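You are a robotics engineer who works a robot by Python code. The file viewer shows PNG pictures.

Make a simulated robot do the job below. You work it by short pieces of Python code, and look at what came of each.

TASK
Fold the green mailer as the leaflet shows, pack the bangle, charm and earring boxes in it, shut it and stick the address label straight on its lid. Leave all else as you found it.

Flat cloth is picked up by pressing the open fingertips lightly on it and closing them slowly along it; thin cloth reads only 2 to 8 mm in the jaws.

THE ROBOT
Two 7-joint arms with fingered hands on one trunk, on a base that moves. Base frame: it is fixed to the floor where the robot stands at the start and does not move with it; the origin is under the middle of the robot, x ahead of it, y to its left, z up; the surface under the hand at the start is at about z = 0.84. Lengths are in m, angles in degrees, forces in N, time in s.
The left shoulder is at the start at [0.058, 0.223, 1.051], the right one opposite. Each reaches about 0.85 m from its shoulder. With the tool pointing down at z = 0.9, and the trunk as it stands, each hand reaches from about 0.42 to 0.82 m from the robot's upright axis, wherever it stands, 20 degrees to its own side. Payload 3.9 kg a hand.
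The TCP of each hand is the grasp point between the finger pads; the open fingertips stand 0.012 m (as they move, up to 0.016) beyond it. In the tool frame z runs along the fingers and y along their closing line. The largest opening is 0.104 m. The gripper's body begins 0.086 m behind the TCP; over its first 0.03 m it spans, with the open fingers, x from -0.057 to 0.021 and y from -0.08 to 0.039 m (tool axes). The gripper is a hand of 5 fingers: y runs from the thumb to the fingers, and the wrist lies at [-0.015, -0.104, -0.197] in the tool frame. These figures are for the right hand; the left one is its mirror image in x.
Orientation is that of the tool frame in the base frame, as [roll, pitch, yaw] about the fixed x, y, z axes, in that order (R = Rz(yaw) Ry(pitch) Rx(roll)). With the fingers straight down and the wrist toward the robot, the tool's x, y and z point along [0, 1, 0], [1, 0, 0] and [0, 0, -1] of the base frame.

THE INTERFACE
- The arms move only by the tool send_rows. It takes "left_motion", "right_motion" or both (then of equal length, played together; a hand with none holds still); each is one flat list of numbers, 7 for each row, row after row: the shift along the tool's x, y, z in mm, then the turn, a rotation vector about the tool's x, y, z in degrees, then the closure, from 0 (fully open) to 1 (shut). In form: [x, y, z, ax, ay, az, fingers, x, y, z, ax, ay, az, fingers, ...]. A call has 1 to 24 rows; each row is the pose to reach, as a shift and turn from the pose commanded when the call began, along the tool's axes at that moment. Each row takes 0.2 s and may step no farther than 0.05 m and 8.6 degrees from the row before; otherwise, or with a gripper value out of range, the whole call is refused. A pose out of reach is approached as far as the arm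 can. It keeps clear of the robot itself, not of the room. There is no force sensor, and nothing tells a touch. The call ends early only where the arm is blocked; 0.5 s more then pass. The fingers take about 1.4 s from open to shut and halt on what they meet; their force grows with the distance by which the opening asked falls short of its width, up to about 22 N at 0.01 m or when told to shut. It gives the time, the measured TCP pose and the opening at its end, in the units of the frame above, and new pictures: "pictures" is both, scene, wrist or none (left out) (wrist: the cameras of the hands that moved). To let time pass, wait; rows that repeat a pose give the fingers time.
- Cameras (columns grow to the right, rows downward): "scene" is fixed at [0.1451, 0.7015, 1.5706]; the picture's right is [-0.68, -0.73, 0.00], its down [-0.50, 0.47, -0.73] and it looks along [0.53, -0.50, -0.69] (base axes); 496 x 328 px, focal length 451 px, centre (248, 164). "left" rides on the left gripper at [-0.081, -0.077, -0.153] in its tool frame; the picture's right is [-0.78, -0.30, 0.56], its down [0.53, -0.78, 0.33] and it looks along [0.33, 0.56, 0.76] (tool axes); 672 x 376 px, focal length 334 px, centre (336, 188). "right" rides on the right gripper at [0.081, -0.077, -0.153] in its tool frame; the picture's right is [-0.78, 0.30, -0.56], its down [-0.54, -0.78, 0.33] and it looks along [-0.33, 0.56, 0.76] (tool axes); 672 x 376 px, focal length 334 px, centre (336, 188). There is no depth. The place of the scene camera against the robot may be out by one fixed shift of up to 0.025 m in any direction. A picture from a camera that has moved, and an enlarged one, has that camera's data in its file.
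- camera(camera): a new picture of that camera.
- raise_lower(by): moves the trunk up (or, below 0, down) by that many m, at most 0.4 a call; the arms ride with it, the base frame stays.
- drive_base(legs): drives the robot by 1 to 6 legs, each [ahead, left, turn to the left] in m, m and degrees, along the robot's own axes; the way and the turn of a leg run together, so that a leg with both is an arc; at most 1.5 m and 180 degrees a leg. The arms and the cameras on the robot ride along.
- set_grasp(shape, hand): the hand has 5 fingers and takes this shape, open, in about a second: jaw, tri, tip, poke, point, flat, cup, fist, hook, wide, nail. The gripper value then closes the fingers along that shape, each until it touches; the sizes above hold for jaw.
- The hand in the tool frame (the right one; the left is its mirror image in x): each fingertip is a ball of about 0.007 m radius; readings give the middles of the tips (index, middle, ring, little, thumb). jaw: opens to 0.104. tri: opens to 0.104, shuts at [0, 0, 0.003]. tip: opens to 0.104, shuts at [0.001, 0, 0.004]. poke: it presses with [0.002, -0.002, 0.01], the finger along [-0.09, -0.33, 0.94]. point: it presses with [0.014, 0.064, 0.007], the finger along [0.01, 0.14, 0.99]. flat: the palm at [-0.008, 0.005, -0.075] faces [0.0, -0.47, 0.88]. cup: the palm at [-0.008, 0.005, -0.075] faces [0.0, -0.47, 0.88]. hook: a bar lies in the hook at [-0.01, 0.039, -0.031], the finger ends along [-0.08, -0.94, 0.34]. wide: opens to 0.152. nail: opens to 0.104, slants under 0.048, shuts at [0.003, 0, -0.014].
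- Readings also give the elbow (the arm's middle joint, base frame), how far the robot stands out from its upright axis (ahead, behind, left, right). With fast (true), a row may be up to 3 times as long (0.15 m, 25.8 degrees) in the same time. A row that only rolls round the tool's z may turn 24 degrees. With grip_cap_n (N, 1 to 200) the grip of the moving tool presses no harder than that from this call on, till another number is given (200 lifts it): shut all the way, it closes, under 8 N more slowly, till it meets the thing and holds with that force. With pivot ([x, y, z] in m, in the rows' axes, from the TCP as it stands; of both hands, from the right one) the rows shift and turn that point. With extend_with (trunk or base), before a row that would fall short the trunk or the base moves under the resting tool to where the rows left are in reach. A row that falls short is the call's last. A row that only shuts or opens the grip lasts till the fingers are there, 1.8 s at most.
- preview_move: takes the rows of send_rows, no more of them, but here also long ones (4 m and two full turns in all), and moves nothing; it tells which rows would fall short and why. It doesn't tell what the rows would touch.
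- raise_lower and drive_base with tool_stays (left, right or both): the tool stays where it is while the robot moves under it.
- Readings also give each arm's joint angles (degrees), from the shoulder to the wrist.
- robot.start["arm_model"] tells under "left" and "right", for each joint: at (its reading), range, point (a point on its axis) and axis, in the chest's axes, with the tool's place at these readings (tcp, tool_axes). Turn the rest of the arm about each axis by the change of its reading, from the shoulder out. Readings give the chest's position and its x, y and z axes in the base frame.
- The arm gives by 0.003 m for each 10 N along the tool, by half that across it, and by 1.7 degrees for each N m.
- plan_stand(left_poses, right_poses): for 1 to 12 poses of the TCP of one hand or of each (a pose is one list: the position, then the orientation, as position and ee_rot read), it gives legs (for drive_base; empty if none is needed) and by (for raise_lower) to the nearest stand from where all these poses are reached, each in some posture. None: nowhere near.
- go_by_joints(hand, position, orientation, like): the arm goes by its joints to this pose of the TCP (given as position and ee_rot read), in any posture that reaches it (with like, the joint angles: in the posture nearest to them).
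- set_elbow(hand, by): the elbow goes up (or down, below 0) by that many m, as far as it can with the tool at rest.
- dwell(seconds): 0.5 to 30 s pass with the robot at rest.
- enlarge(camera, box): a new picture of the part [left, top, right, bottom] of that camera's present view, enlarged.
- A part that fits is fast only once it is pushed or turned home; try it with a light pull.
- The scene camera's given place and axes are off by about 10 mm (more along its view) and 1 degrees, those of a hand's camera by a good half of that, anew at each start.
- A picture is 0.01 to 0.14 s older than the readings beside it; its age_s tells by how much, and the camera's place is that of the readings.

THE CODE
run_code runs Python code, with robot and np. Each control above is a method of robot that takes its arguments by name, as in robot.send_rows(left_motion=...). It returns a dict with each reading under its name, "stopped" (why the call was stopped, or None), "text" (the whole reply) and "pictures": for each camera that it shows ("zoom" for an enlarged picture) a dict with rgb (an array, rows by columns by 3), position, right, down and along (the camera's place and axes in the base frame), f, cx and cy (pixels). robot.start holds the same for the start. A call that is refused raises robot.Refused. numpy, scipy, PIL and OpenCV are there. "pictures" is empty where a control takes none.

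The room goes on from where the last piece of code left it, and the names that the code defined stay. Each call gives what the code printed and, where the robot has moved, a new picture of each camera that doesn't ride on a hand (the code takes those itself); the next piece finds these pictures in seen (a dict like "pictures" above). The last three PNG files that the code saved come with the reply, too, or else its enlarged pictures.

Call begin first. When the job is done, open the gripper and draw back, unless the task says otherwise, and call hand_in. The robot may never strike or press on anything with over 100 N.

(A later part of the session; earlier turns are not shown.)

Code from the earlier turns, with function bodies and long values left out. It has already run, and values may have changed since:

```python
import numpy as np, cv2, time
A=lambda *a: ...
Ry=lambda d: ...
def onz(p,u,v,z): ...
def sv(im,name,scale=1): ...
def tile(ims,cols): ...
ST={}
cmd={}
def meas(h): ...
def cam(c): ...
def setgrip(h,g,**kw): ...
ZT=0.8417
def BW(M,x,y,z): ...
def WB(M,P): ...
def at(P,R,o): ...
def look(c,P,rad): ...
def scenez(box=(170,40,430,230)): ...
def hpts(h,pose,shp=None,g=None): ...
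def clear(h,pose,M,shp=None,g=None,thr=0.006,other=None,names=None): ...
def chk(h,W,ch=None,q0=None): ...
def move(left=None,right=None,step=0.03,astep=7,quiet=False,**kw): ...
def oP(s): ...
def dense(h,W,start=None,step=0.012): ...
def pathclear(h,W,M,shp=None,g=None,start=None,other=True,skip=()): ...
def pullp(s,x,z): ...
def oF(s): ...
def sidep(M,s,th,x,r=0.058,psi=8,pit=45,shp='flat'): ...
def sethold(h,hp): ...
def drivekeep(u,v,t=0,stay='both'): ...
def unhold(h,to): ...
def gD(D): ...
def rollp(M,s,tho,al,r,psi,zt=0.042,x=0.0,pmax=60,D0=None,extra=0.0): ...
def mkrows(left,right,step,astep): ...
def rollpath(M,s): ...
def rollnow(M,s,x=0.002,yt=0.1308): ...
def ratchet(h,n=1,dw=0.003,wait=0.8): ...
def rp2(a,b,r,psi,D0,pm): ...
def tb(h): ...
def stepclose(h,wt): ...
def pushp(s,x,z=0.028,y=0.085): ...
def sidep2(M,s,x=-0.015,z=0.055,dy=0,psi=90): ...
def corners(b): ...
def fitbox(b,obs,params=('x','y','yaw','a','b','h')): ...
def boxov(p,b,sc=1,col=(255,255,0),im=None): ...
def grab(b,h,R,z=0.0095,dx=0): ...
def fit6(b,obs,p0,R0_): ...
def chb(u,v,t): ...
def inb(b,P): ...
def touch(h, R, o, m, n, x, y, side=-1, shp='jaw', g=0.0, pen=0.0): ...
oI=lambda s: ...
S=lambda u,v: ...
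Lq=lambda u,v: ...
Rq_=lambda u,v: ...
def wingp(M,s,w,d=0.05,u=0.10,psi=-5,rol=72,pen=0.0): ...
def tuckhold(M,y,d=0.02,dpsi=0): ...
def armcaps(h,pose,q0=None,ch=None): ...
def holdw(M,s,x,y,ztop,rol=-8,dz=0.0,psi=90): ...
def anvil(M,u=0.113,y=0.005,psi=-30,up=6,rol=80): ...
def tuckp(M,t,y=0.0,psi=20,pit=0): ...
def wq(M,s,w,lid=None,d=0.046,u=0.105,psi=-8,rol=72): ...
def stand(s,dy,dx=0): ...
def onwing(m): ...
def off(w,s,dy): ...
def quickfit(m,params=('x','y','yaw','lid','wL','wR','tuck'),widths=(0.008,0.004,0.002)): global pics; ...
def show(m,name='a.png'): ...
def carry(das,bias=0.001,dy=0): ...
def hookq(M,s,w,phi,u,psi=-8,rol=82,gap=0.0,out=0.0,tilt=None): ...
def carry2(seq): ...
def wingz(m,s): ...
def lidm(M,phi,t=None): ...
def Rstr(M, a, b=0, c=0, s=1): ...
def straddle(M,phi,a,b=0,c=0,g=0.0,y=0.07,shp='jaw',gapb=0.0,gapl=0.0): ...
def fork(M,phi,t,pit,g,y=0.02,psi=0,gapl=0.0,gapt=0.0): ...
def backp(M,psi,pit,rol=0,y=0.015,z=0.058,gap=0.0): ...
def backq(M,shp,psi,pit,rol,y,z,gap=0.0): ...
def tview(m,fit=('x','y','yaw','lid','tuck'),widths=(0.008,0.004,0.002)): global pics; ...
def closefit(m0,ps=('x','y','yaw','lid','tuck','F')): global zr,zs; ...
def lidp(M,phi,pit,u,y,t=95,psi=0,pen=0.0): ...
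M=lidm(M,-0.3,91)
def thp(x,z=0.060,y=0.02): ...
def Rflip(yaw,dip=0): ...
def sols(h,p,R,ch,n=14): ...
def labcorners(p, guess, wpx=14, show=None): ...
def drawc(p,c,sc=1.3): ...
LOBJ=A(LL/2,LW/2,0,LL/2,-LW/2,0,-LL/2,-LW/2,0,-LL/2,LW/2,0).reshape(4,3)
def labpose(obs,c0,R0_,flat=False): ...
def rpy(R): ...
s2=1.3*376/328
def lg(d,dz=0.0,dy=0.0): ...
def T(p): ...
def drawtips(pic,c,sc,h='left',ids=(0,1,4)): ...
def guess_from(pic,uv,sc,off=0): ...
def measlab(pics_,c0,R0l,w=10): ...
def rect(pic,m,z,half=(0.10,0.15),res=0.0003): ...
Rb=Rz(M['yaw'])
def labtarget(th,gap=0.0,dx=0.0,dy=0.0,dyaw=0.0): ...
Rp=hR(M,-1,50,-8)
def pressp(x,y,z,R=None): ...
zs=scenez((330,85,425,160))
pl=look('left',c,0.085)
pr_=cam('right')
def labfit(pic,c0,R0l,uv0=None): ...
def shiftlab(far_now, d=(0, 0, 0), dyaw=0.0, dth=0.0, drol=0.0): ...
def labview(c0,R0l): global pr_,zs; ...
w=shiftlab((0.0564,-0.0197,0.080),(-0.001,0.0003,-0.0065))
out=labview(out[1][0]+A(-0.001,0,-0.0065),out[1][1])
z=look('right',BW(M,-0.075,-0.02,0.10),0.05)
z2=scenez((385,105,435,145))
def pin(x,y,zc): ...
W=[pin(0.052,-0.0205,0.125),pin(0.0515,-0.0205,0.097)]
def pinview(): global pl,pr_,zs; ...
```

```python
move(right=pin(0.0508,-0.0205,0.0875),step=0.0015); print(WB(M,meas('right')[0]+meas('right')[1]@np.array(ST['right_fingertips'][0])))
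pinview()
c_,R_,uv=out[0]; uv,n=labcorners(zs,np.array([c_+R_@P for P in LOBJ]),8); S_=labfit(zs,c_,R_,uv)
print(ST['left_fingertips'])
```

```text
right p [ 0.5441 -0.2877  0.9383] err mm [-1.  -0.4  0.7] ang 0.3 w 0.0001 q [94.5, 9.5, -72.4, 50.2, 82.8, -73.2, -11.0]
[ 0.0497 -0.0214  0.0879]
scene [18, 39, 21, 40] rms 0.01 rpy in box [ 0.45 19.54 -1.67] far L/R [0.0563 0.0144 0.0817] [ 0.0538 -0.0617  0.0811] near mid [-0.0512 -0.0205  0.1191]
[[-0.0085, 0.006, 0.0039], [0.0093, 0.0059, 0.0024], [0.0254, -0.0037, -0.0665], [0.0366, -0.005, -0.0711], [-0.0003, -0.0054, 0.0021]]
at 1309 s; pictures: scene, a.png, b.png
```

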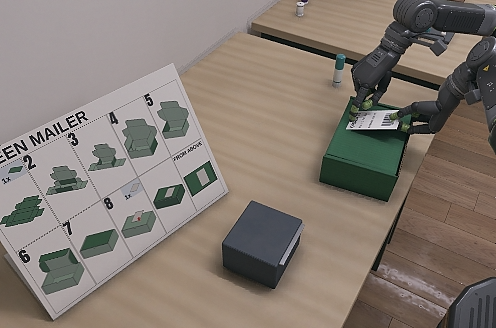

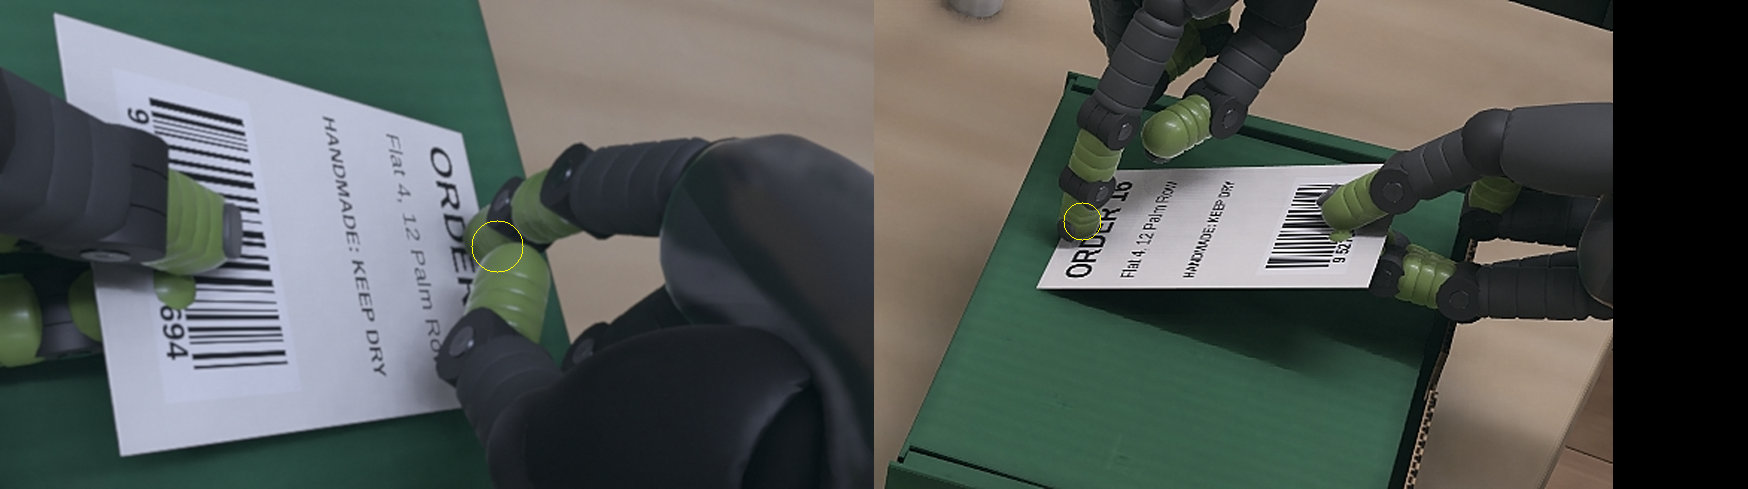

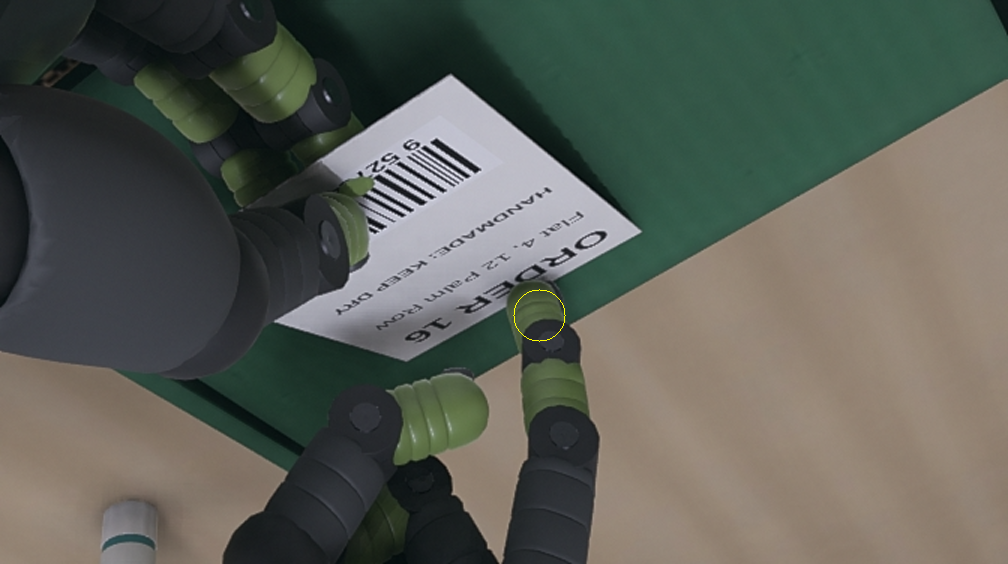

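```python
zs2=scenez((320,85,425,190))
sv(rect(zs2,M,0.0805),'a.png'); sv(rect(cam('left'),M,0.074),'b.png')
for k in(0,1): print(WB(M,onz(zs,*uv[k],ZT+0.0805)).round(4))
```

```text
[0.0565 0.0129 0.0805]
[ 0.054  -0.0626  0.0805]
at 1309 s; pictures: a.png, b.png
```

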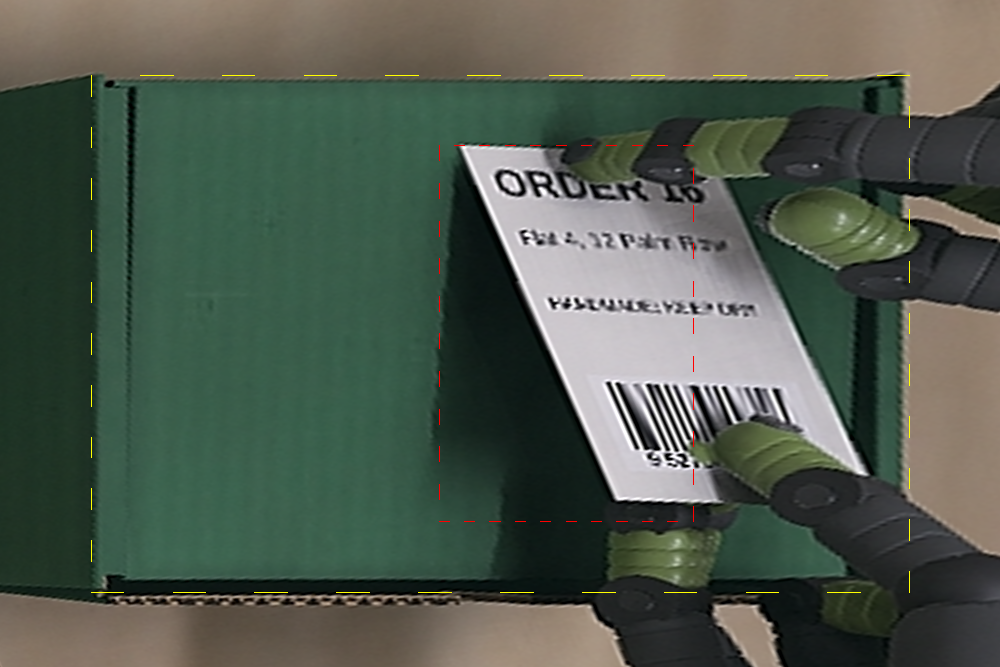

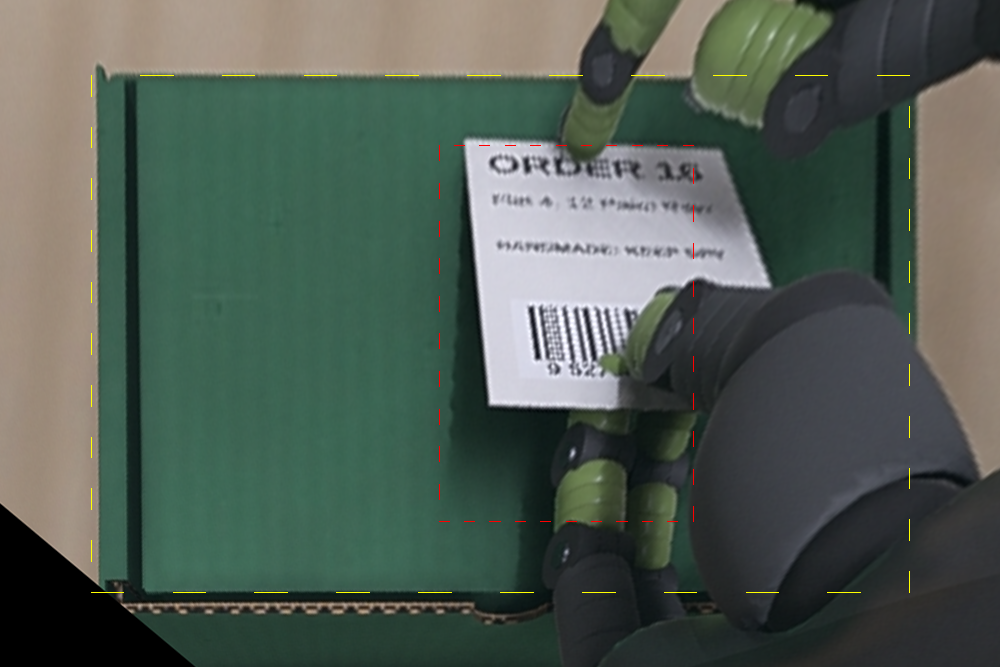

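```python
move(right=pin(0.0508,-0.0165,0.098),step=0.003,quiet=True)
move(left=shiftlab((0.0564,-0.0197,0.080),(0,0,0.004)),step=0.0015,quiet=True)
move(left=shiftlab((0.0564,-0.0197,0.084),(0.0003,0.0055,0),1.8),step=0.0015,astep=0.5)
zs=scenez((330,85,425,160)); c_,R_,uv=S_; c_=c_+Rb@A(0,0.004,0.003); uv,n=labcorners(zs,np.array([c_+R_@P for P in LOBJ]),10); S2=labfit(zs,c_,R_,uv)
print(ST['left_fingertips'])
sv(drawc(zs,uv,2),'a.png'); sv(rect(cam('left'),M,0.074),'b.png')
```

```text
left p [ 0.4746 -0.2405  0.9592] err mm [-2.3  0.6 -0.6] ang 0.2 w 0.0007 q [100.6, 17.7, -88.8, 94.9, 63.7, -88.0, -101.9]
scene [25, 39, 21, 40] rms 0.03 rpy in box [-1.37 19.7  -1.52] far L/R [0.0556 0.0216 0.0875] [ 0.0542 -0.0545  0.0892] near mid [-0.0513 -0.0136  0.1264]
[[-0.0085, 0.006, 0.0039], [0.0093, 0.0053, 0.0021], [0.0254, -0.0037, -0.0665], [0.0366, -0.005, -0.0711], [-0.0003, -0.0054, 0.0021]]
at 1312 s; pictures: scene, a.png, b.png
```

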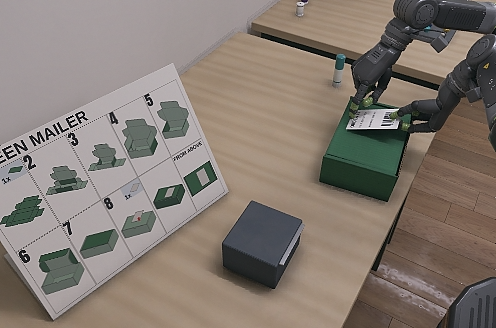

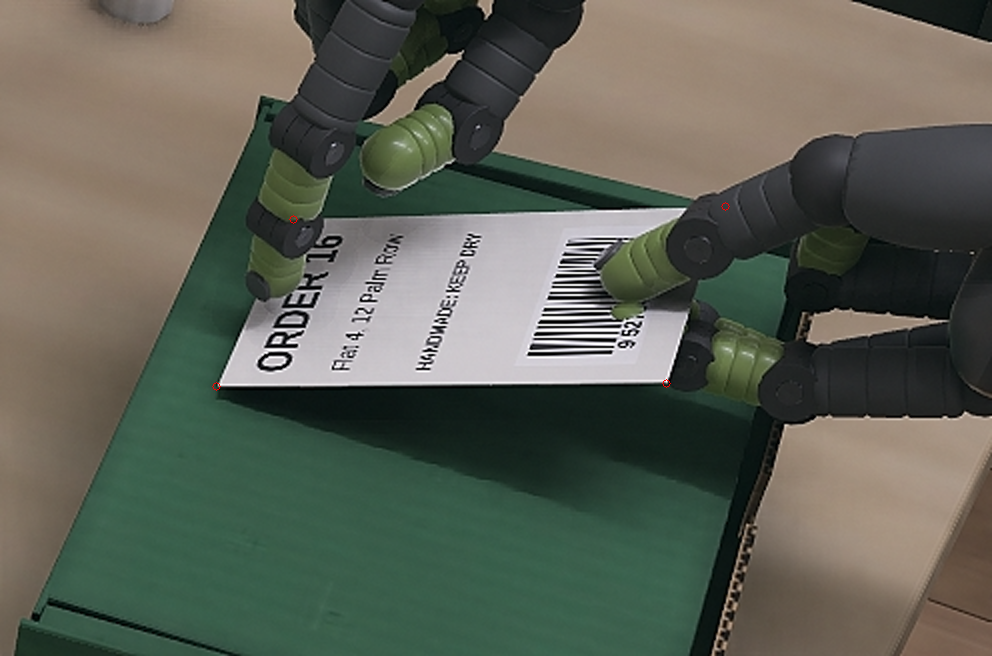

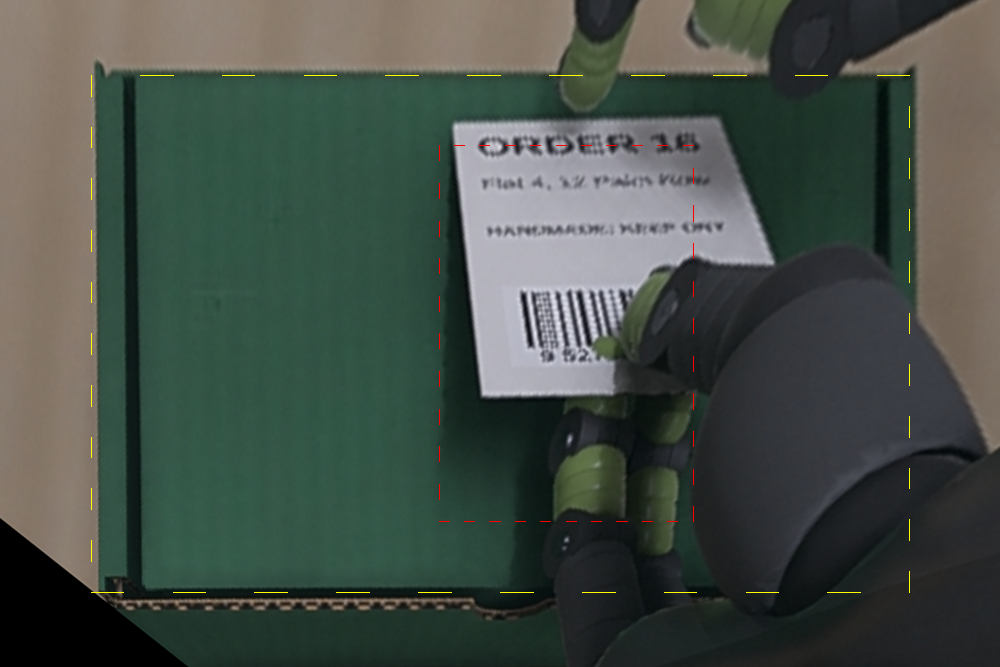

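```python
move(left=shiftlab((0.0564,-0.0197,0.080),(0.0005,0.0005,-0.004)),step=0.0015,quiet=True)
move(right=pin(0.0508,-0.0165,0.0872),step=0.0015)
def labnow(S):
    global zs
    zs=scenez((330,85,425,160)); c_,R_,uv=S; uv,n=labcorners(zs,np.array([c_+R_@P for P in LOBJ]),10); S=labfit(zs,c_,R_,uv)
    F=[WB(M,onz(zs,*S[2][k],ZT+0.0805)) for k in(0,1)]; print('far edge on lid',F[0].round(4),F[1].round(4),'mid',((F[0]+F[1])/2).round(4),'yaw %.2f'%np.degrees(np.arctan2(F[1][0]-F[0][0],F[0][1]-F[1][1])))
    sv(drawc(zs,S[2],2),'a.png'); sv(rect(cam('left'),M,0.074),'b.png'); return S
S2=labnow((S2[0]+A(0,0,-0.005),S2[1],None))
```

```text
right p [ 0.544  -0.2824  0.9372] err mm [-0.5  1.  -0.1] ang 0.3 w 0.096 q [94.4, 8.7, -72.1, 49.5, 82.4, -73.3, -11.1]
scene [19, 39, 21, 40] rms 0.32 rpy in box [ 0.24 20.01 -0.86] far L/R [0.0561 0.0153 0.0793] [ 0.0548 -0.0609  0.079 ] near mid [-0.0505 -0.0212  0.1177]
far edge on lid [0.0563 0.017  0.0805] [ 0.0542 -0.0591  0.0805] mid [ 0.0552 -0.021   0.0805] yaw -1.59
at 1315 s; pictures: scene, a.png, b.png
```

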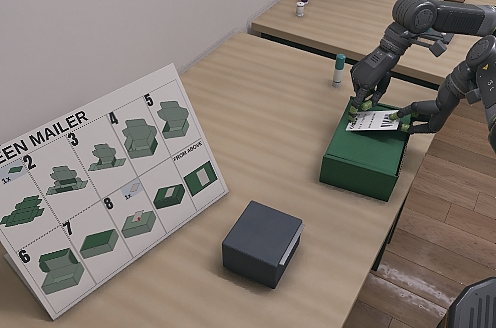

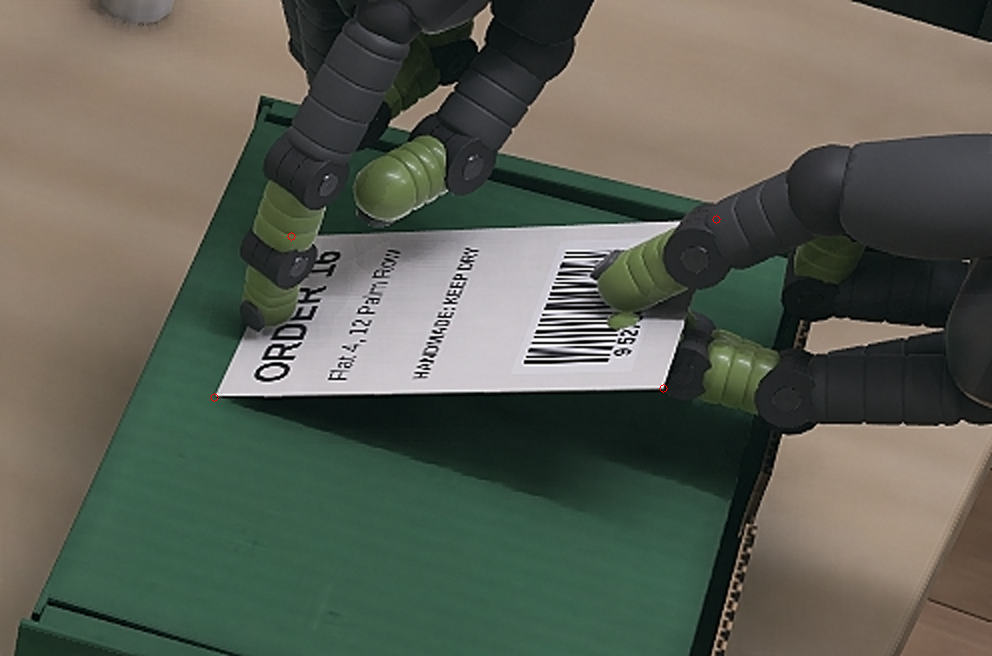

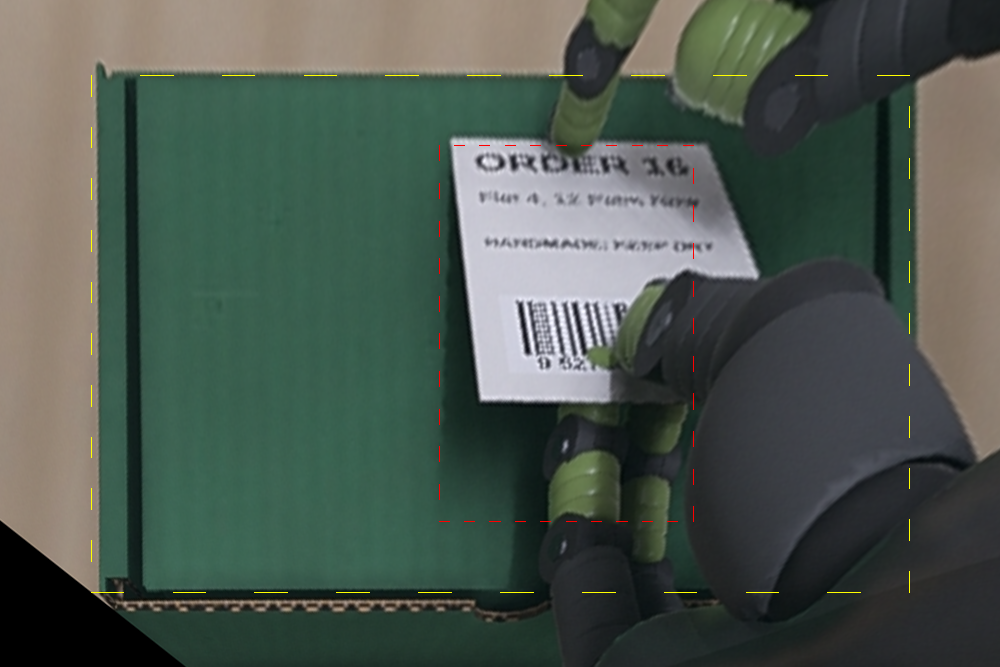

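```python
move(left=shiftlab((0.053,-0.0197,0.075),(0,0,0),1.4),step=0.001,astep=0.5)
S2=labnow(S2)
```

```text
left p [ 0.4783 -0.2422  0.9555] err mm [ 0.5  0.6 -0.3] ang 0.4 w 0.0 q [100.3, 16.7, -89.0, 93.8, 63.5, -88.4, -100.8]
scene [18, 39, 19, 40] rms 0.07 rpy in box [ 0.34 19.92  0.36] far L/R [0.0557 0.0199 0.0824] [ 0.056  -0.0563  0.082 ] near mid [-0.0502 -0.0189  0.1206]
far edge on lid [0.056  0.0173 0.0805] [ 0.0564 -0.0583  0.0805] mid [ 0.0562 -0.0205  0.0805] yaw 0.32
at 1316 s; pictures: scene, a.png, b.png
```

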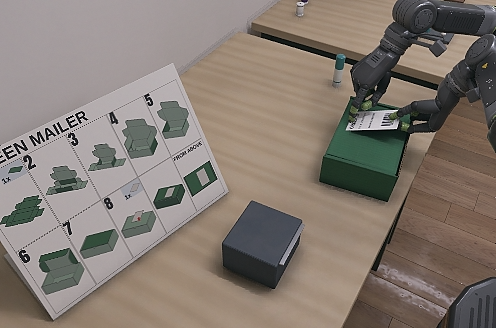

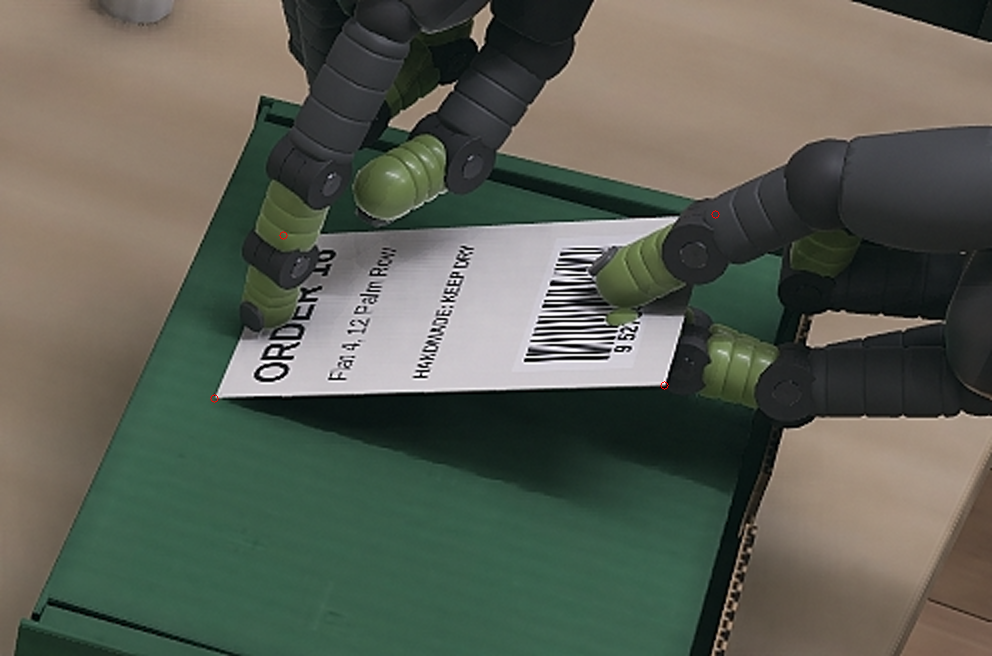

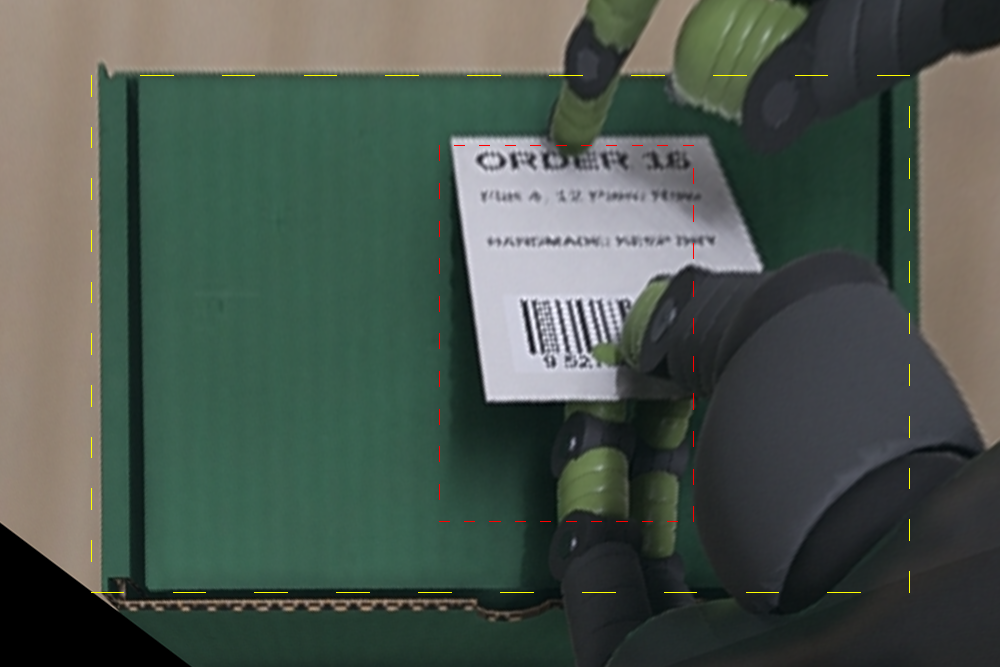

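```python
move(right=pin(0.0508,-0.0165,0.0858),step=0.0007,quiet=True)
setgrip('left',0.88); print(ST['left_fingertips'],ST['left_width'])
try: S3=labnow((S2[0]+A(0,0,-0.003),Rb@Ry(17),None))
except Exception as e:
    print(e); sv(drawc(zs,[],2),'a.png')
```

```text
[[-0.009, 0.0143, 0.0039], [0.008, 0.0136, 0.0036], [0.0249, -0.0074, -0.0575], [0.0367, -0.0076, -0.064], [0.0, -0.0139, 0.0033]] 0.013
scene [18, 29, 40, 40] rms 0.14 rpy in box [ 0.33 16.38  0.62] far L/R [0.0557 0.0196 0.0821] [ 0.0564 -0.0566  0.0817] near mid [-0.0522 -0.0197  0.1137]
far edge on lid [0.0558 0.0174 0.0805] [ 0.0568 -0.0581  0.0805] mid [ 0.0563 -0.0203  0.0805] yaw 0.74
at 1318 s; pictures: scene, a.png, b.png
```

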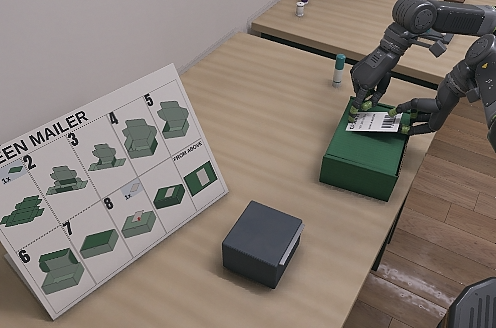

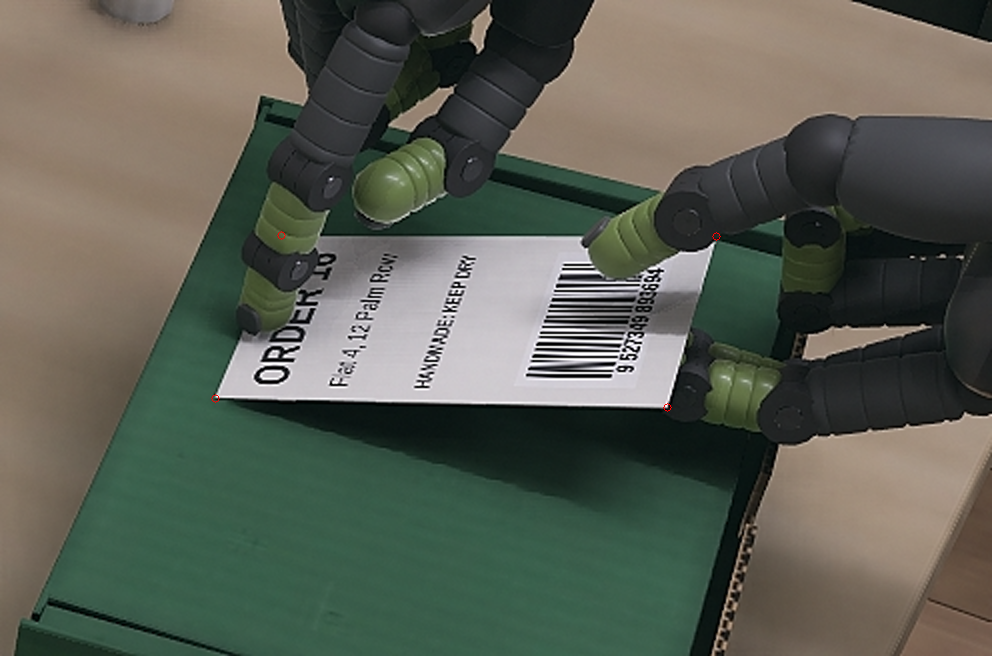

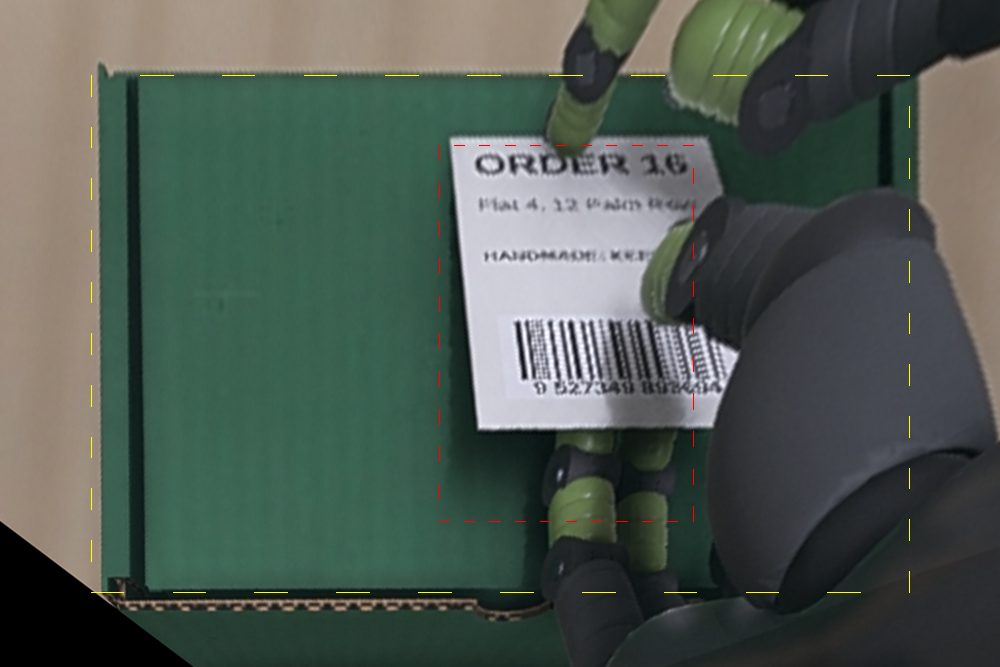

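```python
p,R=cmd['left']
move(left=(p+Rb@A(-0.006,0.0007,0.0005),R),step=0.001,quiet=True)
zs=scenez((330,85,425,160)); z1=zs
move(left=(p+Rb@A(-0.026,0.0007,0.001),R),step=0.0012)
zs=scenez((330,85,425,160))
sv(tile([drawc(z1,[],1.6),drawc(zs,[],1.6)],2),'a.png'); sv(rect(cam('left'),M,0.074),'b.png')
```

```text
left p [ 0.45   -0.2456  0.957 ] err mm [-1.8  0.1  0.2] ang 0.3 w 0.0131 q [100.4, 17.9, -88.6, 99.8, 63.6, -90.8, -96.6]
at 1324 s; pictures: scene, a.png, b.png
```

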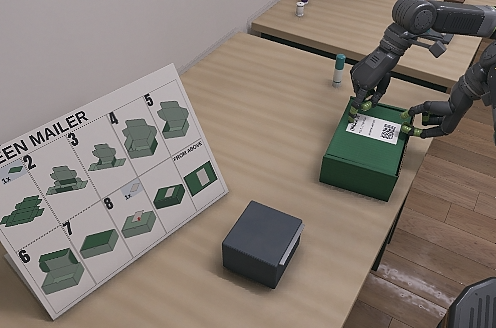

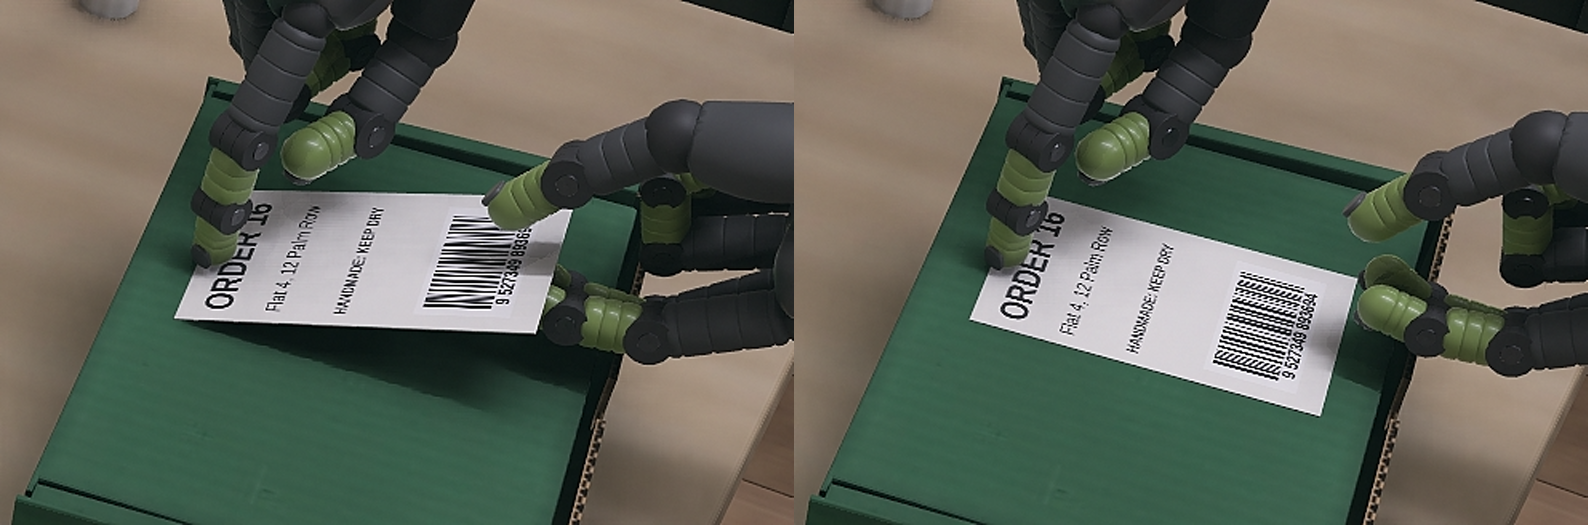

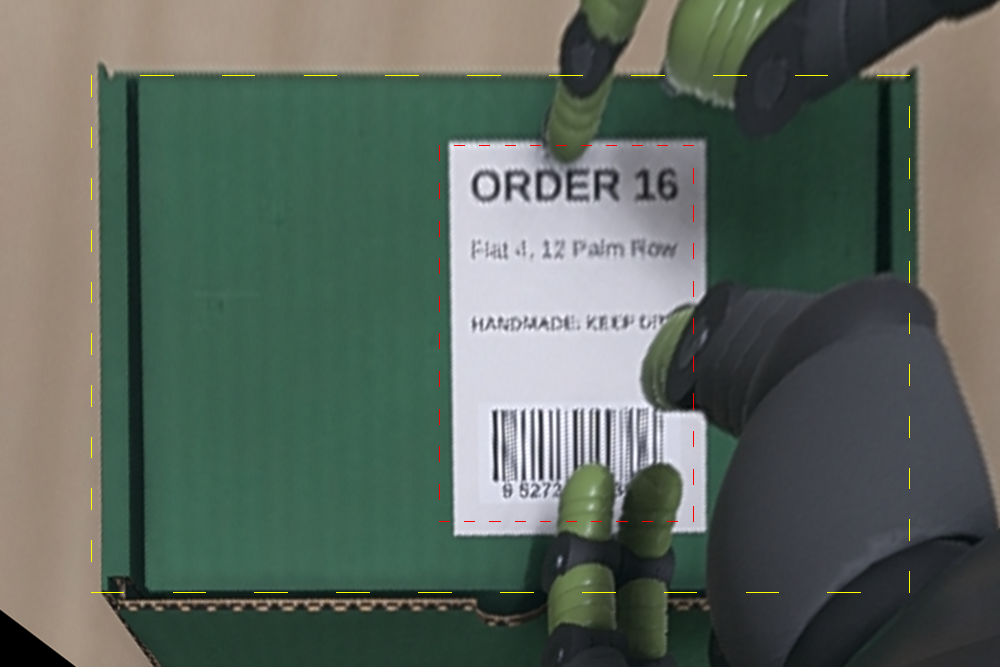

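```python
p,R=cmd['left']
move(left=[(p+Rb@A(-0.02,0,0.02),R),(p+Rb@A(-0.03,0.03,0.07),R)],step=0.015,quiet=True,grip_cap_n=200)
move(right=pin(0.0508,-0.0165,0.095),step=0.002,quiet=True); move(right=pin(0.03,-0.04,0.15),step=0.015)
def final(name='b.png'):
    zs=scenez((320,85,425,190)); G_=np.array([BW(M,*(A(0,-0.02,0.0795)+P)) for P in LOBJ]); uv,n=labcorners(zs,G_,9)
    F=np.array([WB(M,onz(zs,*u,ZT+0.0805-0.021*(0.0762-P[0])+0.0004)) for u,P in zip(uv,LOBJ)])
    yaw=np.degrees(np.mean([np.arctan2(F[1][0]-F[0][0],F[0][1]-F[1][1]),np.arctan2(F[2][0]-F[3][0],F[3][1]-F[2][1]),np.arctan2(F[0][1]-F[3][1],F[0][0]-F[3][0]),np.arctan2(F[1][1]-F[2][1],F[1][0]-F[2][0])]))
    print(n,'centre',F.mean(0).round(4),'yaw %.2f'%yaw); sv(rect(zs,M,0.0805),name); return F
F0=final('a.png'); sv(rect(cam('right'),M,0.0805),'b.png')
```

```text
right p [ 0.527  -0.3094  0.9995] err mm [-0.1  0.1 -0.6] ang 0.2 w 0.0 q [99.4, 13.8, -70.9, 56.6, 85.4, -79.2, -7.7]
[40, 40, 40, 40] centre [-0.0013 -0.02    0.0793] yaw 0.42
at 1328 s; pictures: scene, a.png, b.png
```

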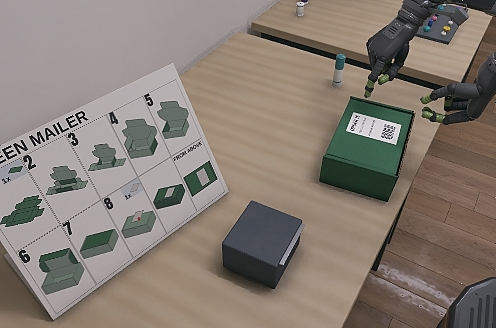

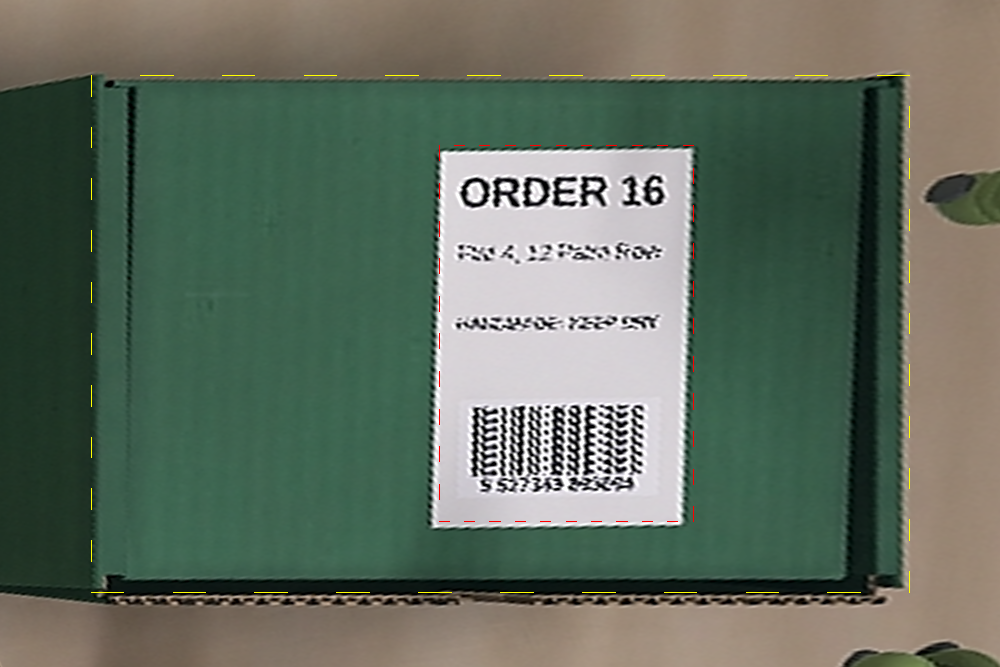

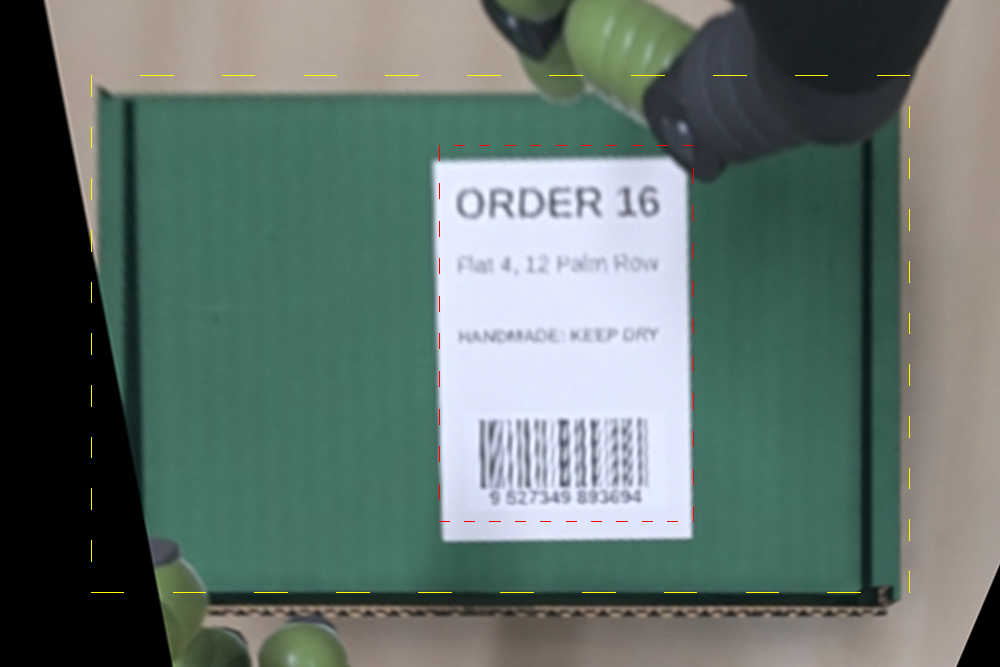

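```python
W=[(A(0.42,-0.06,1.05),cmd['left'][1])]; chk('left',W); move(left=W,quiet=True); setgrip('left',0)
def surf(x): return 0.0808-0.021*(0.0762-x)
def press(x,y,over=0.004,hold=7):
    z0=surf(x)+0.0065
    move(right=pin(x,y,z0+0.012),step=0.02,quiet=True); move(right=pin(x,y,z0+0.002),step=0.005,quiet=True)
    w=pin(x,y,z0-over); move(right=w,step=0.0015,quiet=True); move(right=[w]*hold,quiet=True)
    p,R=meas('right')[:2]; print((x,y),'tip',WB(M,p+R@np.array(ST['right_fingertips'][0])).round(4),'arm err mm',((p-w[0])*1000).round(1),'finger',ST['right_fingertips'][0])
    z=scenez((330,85,425,160))
    move(right=pin(x,y,z0+0.012),step=0.004,quiet=True); return z
print(clear('right',pin(-0.045,0.005,0.08),M,'point',0,thr=0.03,other=hpts('left',cmd['left'],'jaw',0)))
z=press(-0.002,-0.019)
F1=final('a.png'); sv(drawc(z,[],2),'b.png')
```

```text
[ 0.42 -0.06  1.05] [ 108.   48.  -81.  110.   75.  -92. -118.] 
{'F': 'th2:26 idx2:26 th1:27', 'lid': 'idx2:-4 idx1:8 th2:26', 'tuck': 'idx2:19 idx1:25 th2:27'}
(-0.002, -0.019) tip [-0.0014 -0.02    0.0832] arm err mm [ 1.1 -0.3  1.3] finger [0.014, 0.0632, -0.0002]
[40, 36, 40, 40] centre [-0.0013 -0.0196  0.0793] yaw 0.25
at 1338 s; pictures: scene, a.png, b.png
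```

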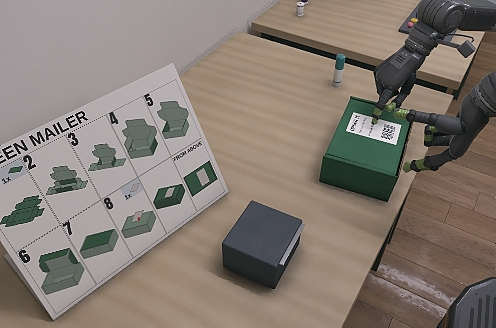

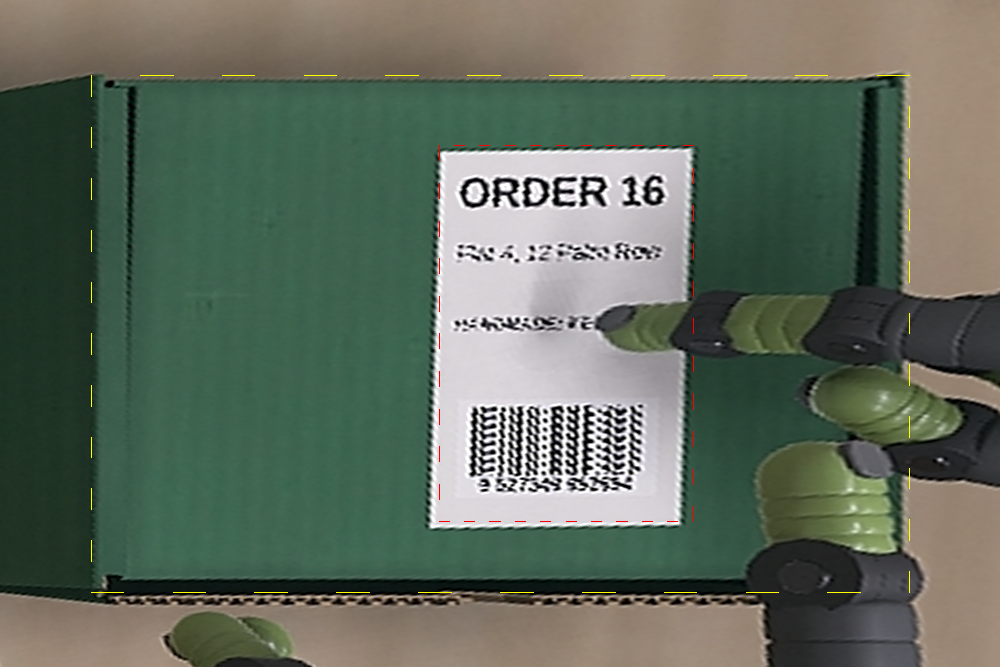

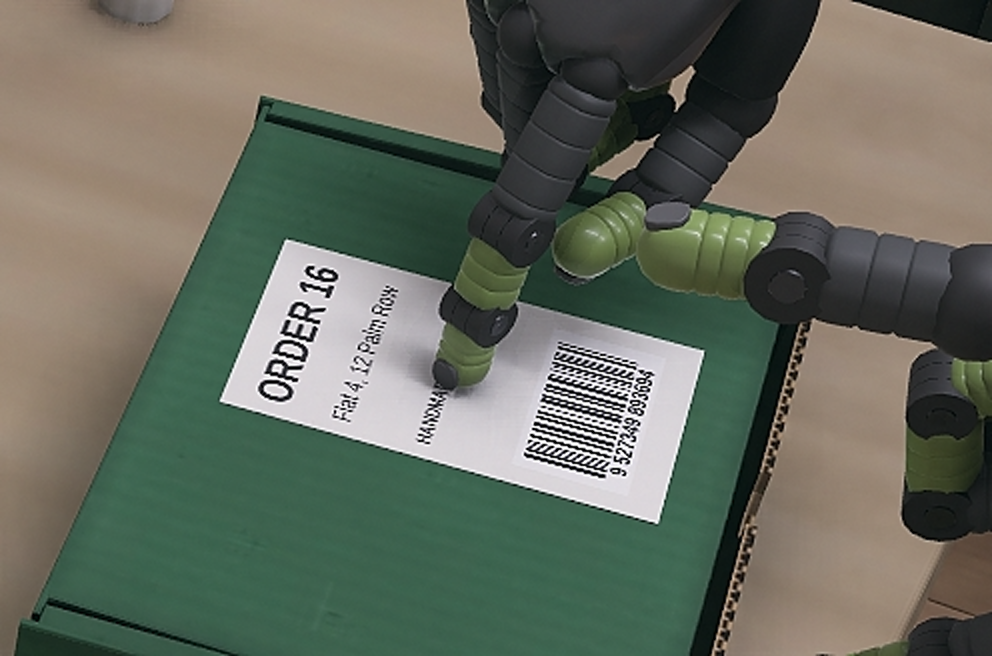

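```python
for x,y in((0.042,-0.019),(0.042,0.006),(0.042,-0.045),(-0.002,-0.045),(-0.002,0.006)):
    z=press(x,y,over=0.0055)
F1=final('a.png'); sv(drawc(z,[],2),'b.png')
```

```text
(0.042, -0.019) tip [ 0.0418 -0.0175  0.0848] arm err mm [-0.2  2.1  3. ] finger [0.014, 0.0632, -0.0002]
(0.042, 0.006) tip [0.0421 0.0057 0.0841] arm err mm [ 1.  -0.2  2.6] finger [0.0147, 0.0634, 0.0001]
(0.042, -0.045) tip [ 0.041  -0.0464  0.0835] arm err mm [-0.   1.3  3.2] finger [0.0132, 0.0613, 0.0014]
(-0.002, -0.045) tip [-0.0035 -0.0458  0.083 ] arm err mm [-0.8  0.5  2.4] finger [0.0137, 0.0624, 0.0001]
(-0.002, 0.006) tip [-0.0023  0.0054  0.0838] arm err mm [-0.1  0.4  3.2] finger [0.0136, 0.063, 0.0]
[40, 33, 40, 40] centre [-0.0013 -0.0196  0.0793] yaw 0.28
at 1372 s; pictures: scene, a.png, b.png
```

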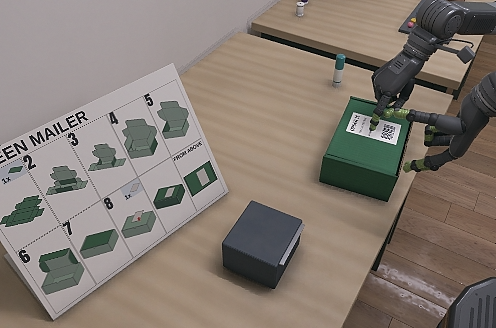

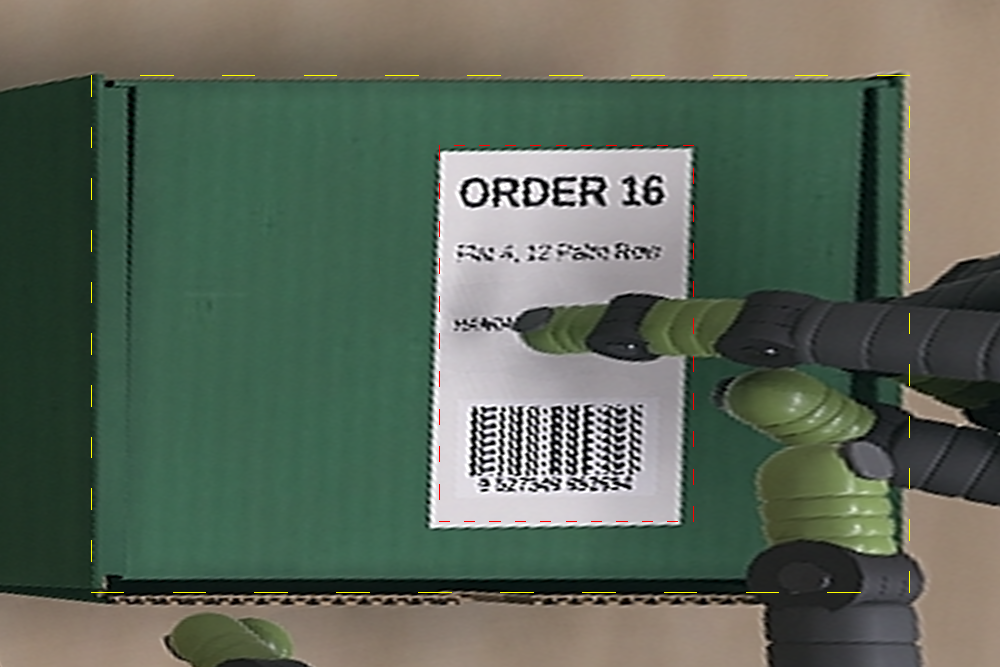

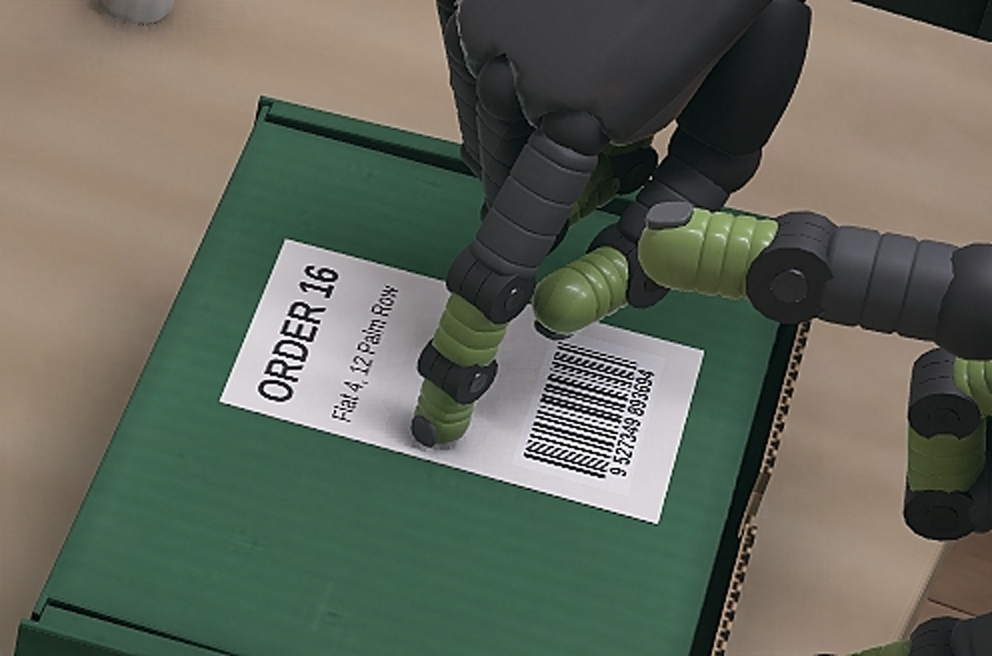

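```python
for x,y in((-0.044,0.006),(-0.044,-0.019),(-0.044,-0.045),(-0.002,-0.019)):
    z=press(x,y,over=0.0055)
move(right=pin(0.03,-0.06,0.16),step=0.02,quiet=True)
F1=final('a.png'); sv(cv2.resize(cam('right')['rgb'],None,fx=2,fy=2),'b.png')
```

```text
(-0.044, 0.006) tip [-0.0431  0.0056  0.0818] arm err mm [1.1 0.8 2.5] finger [0.0136, 0.063, 0.0]
(-0.044, -0.019) tip [-0.0453 -0.0204  0.0826] arm err mm [-0.9 -0.5  3.1] finger [0.0136, 0.063, 0.0]
(-0.044, -0.045) tip [-0.0443 -0.0471  0.0824] arm err mm [ 0.1 -0.9  2.1] finger [0.0134, 0.0628, -0.0008]
(-0.002, -0.019) tip [-0.0011 -0.0201  0.0834] arm err mm [1.2 0.3 2.8] finger [0.0136, 0.0628, 0.0]
[40, 40, 40, 40] centre [-0.0012 -0.0196  0.0793] yaw 0.29
at 1401 s; pictures: scene, a.png, b.png
```

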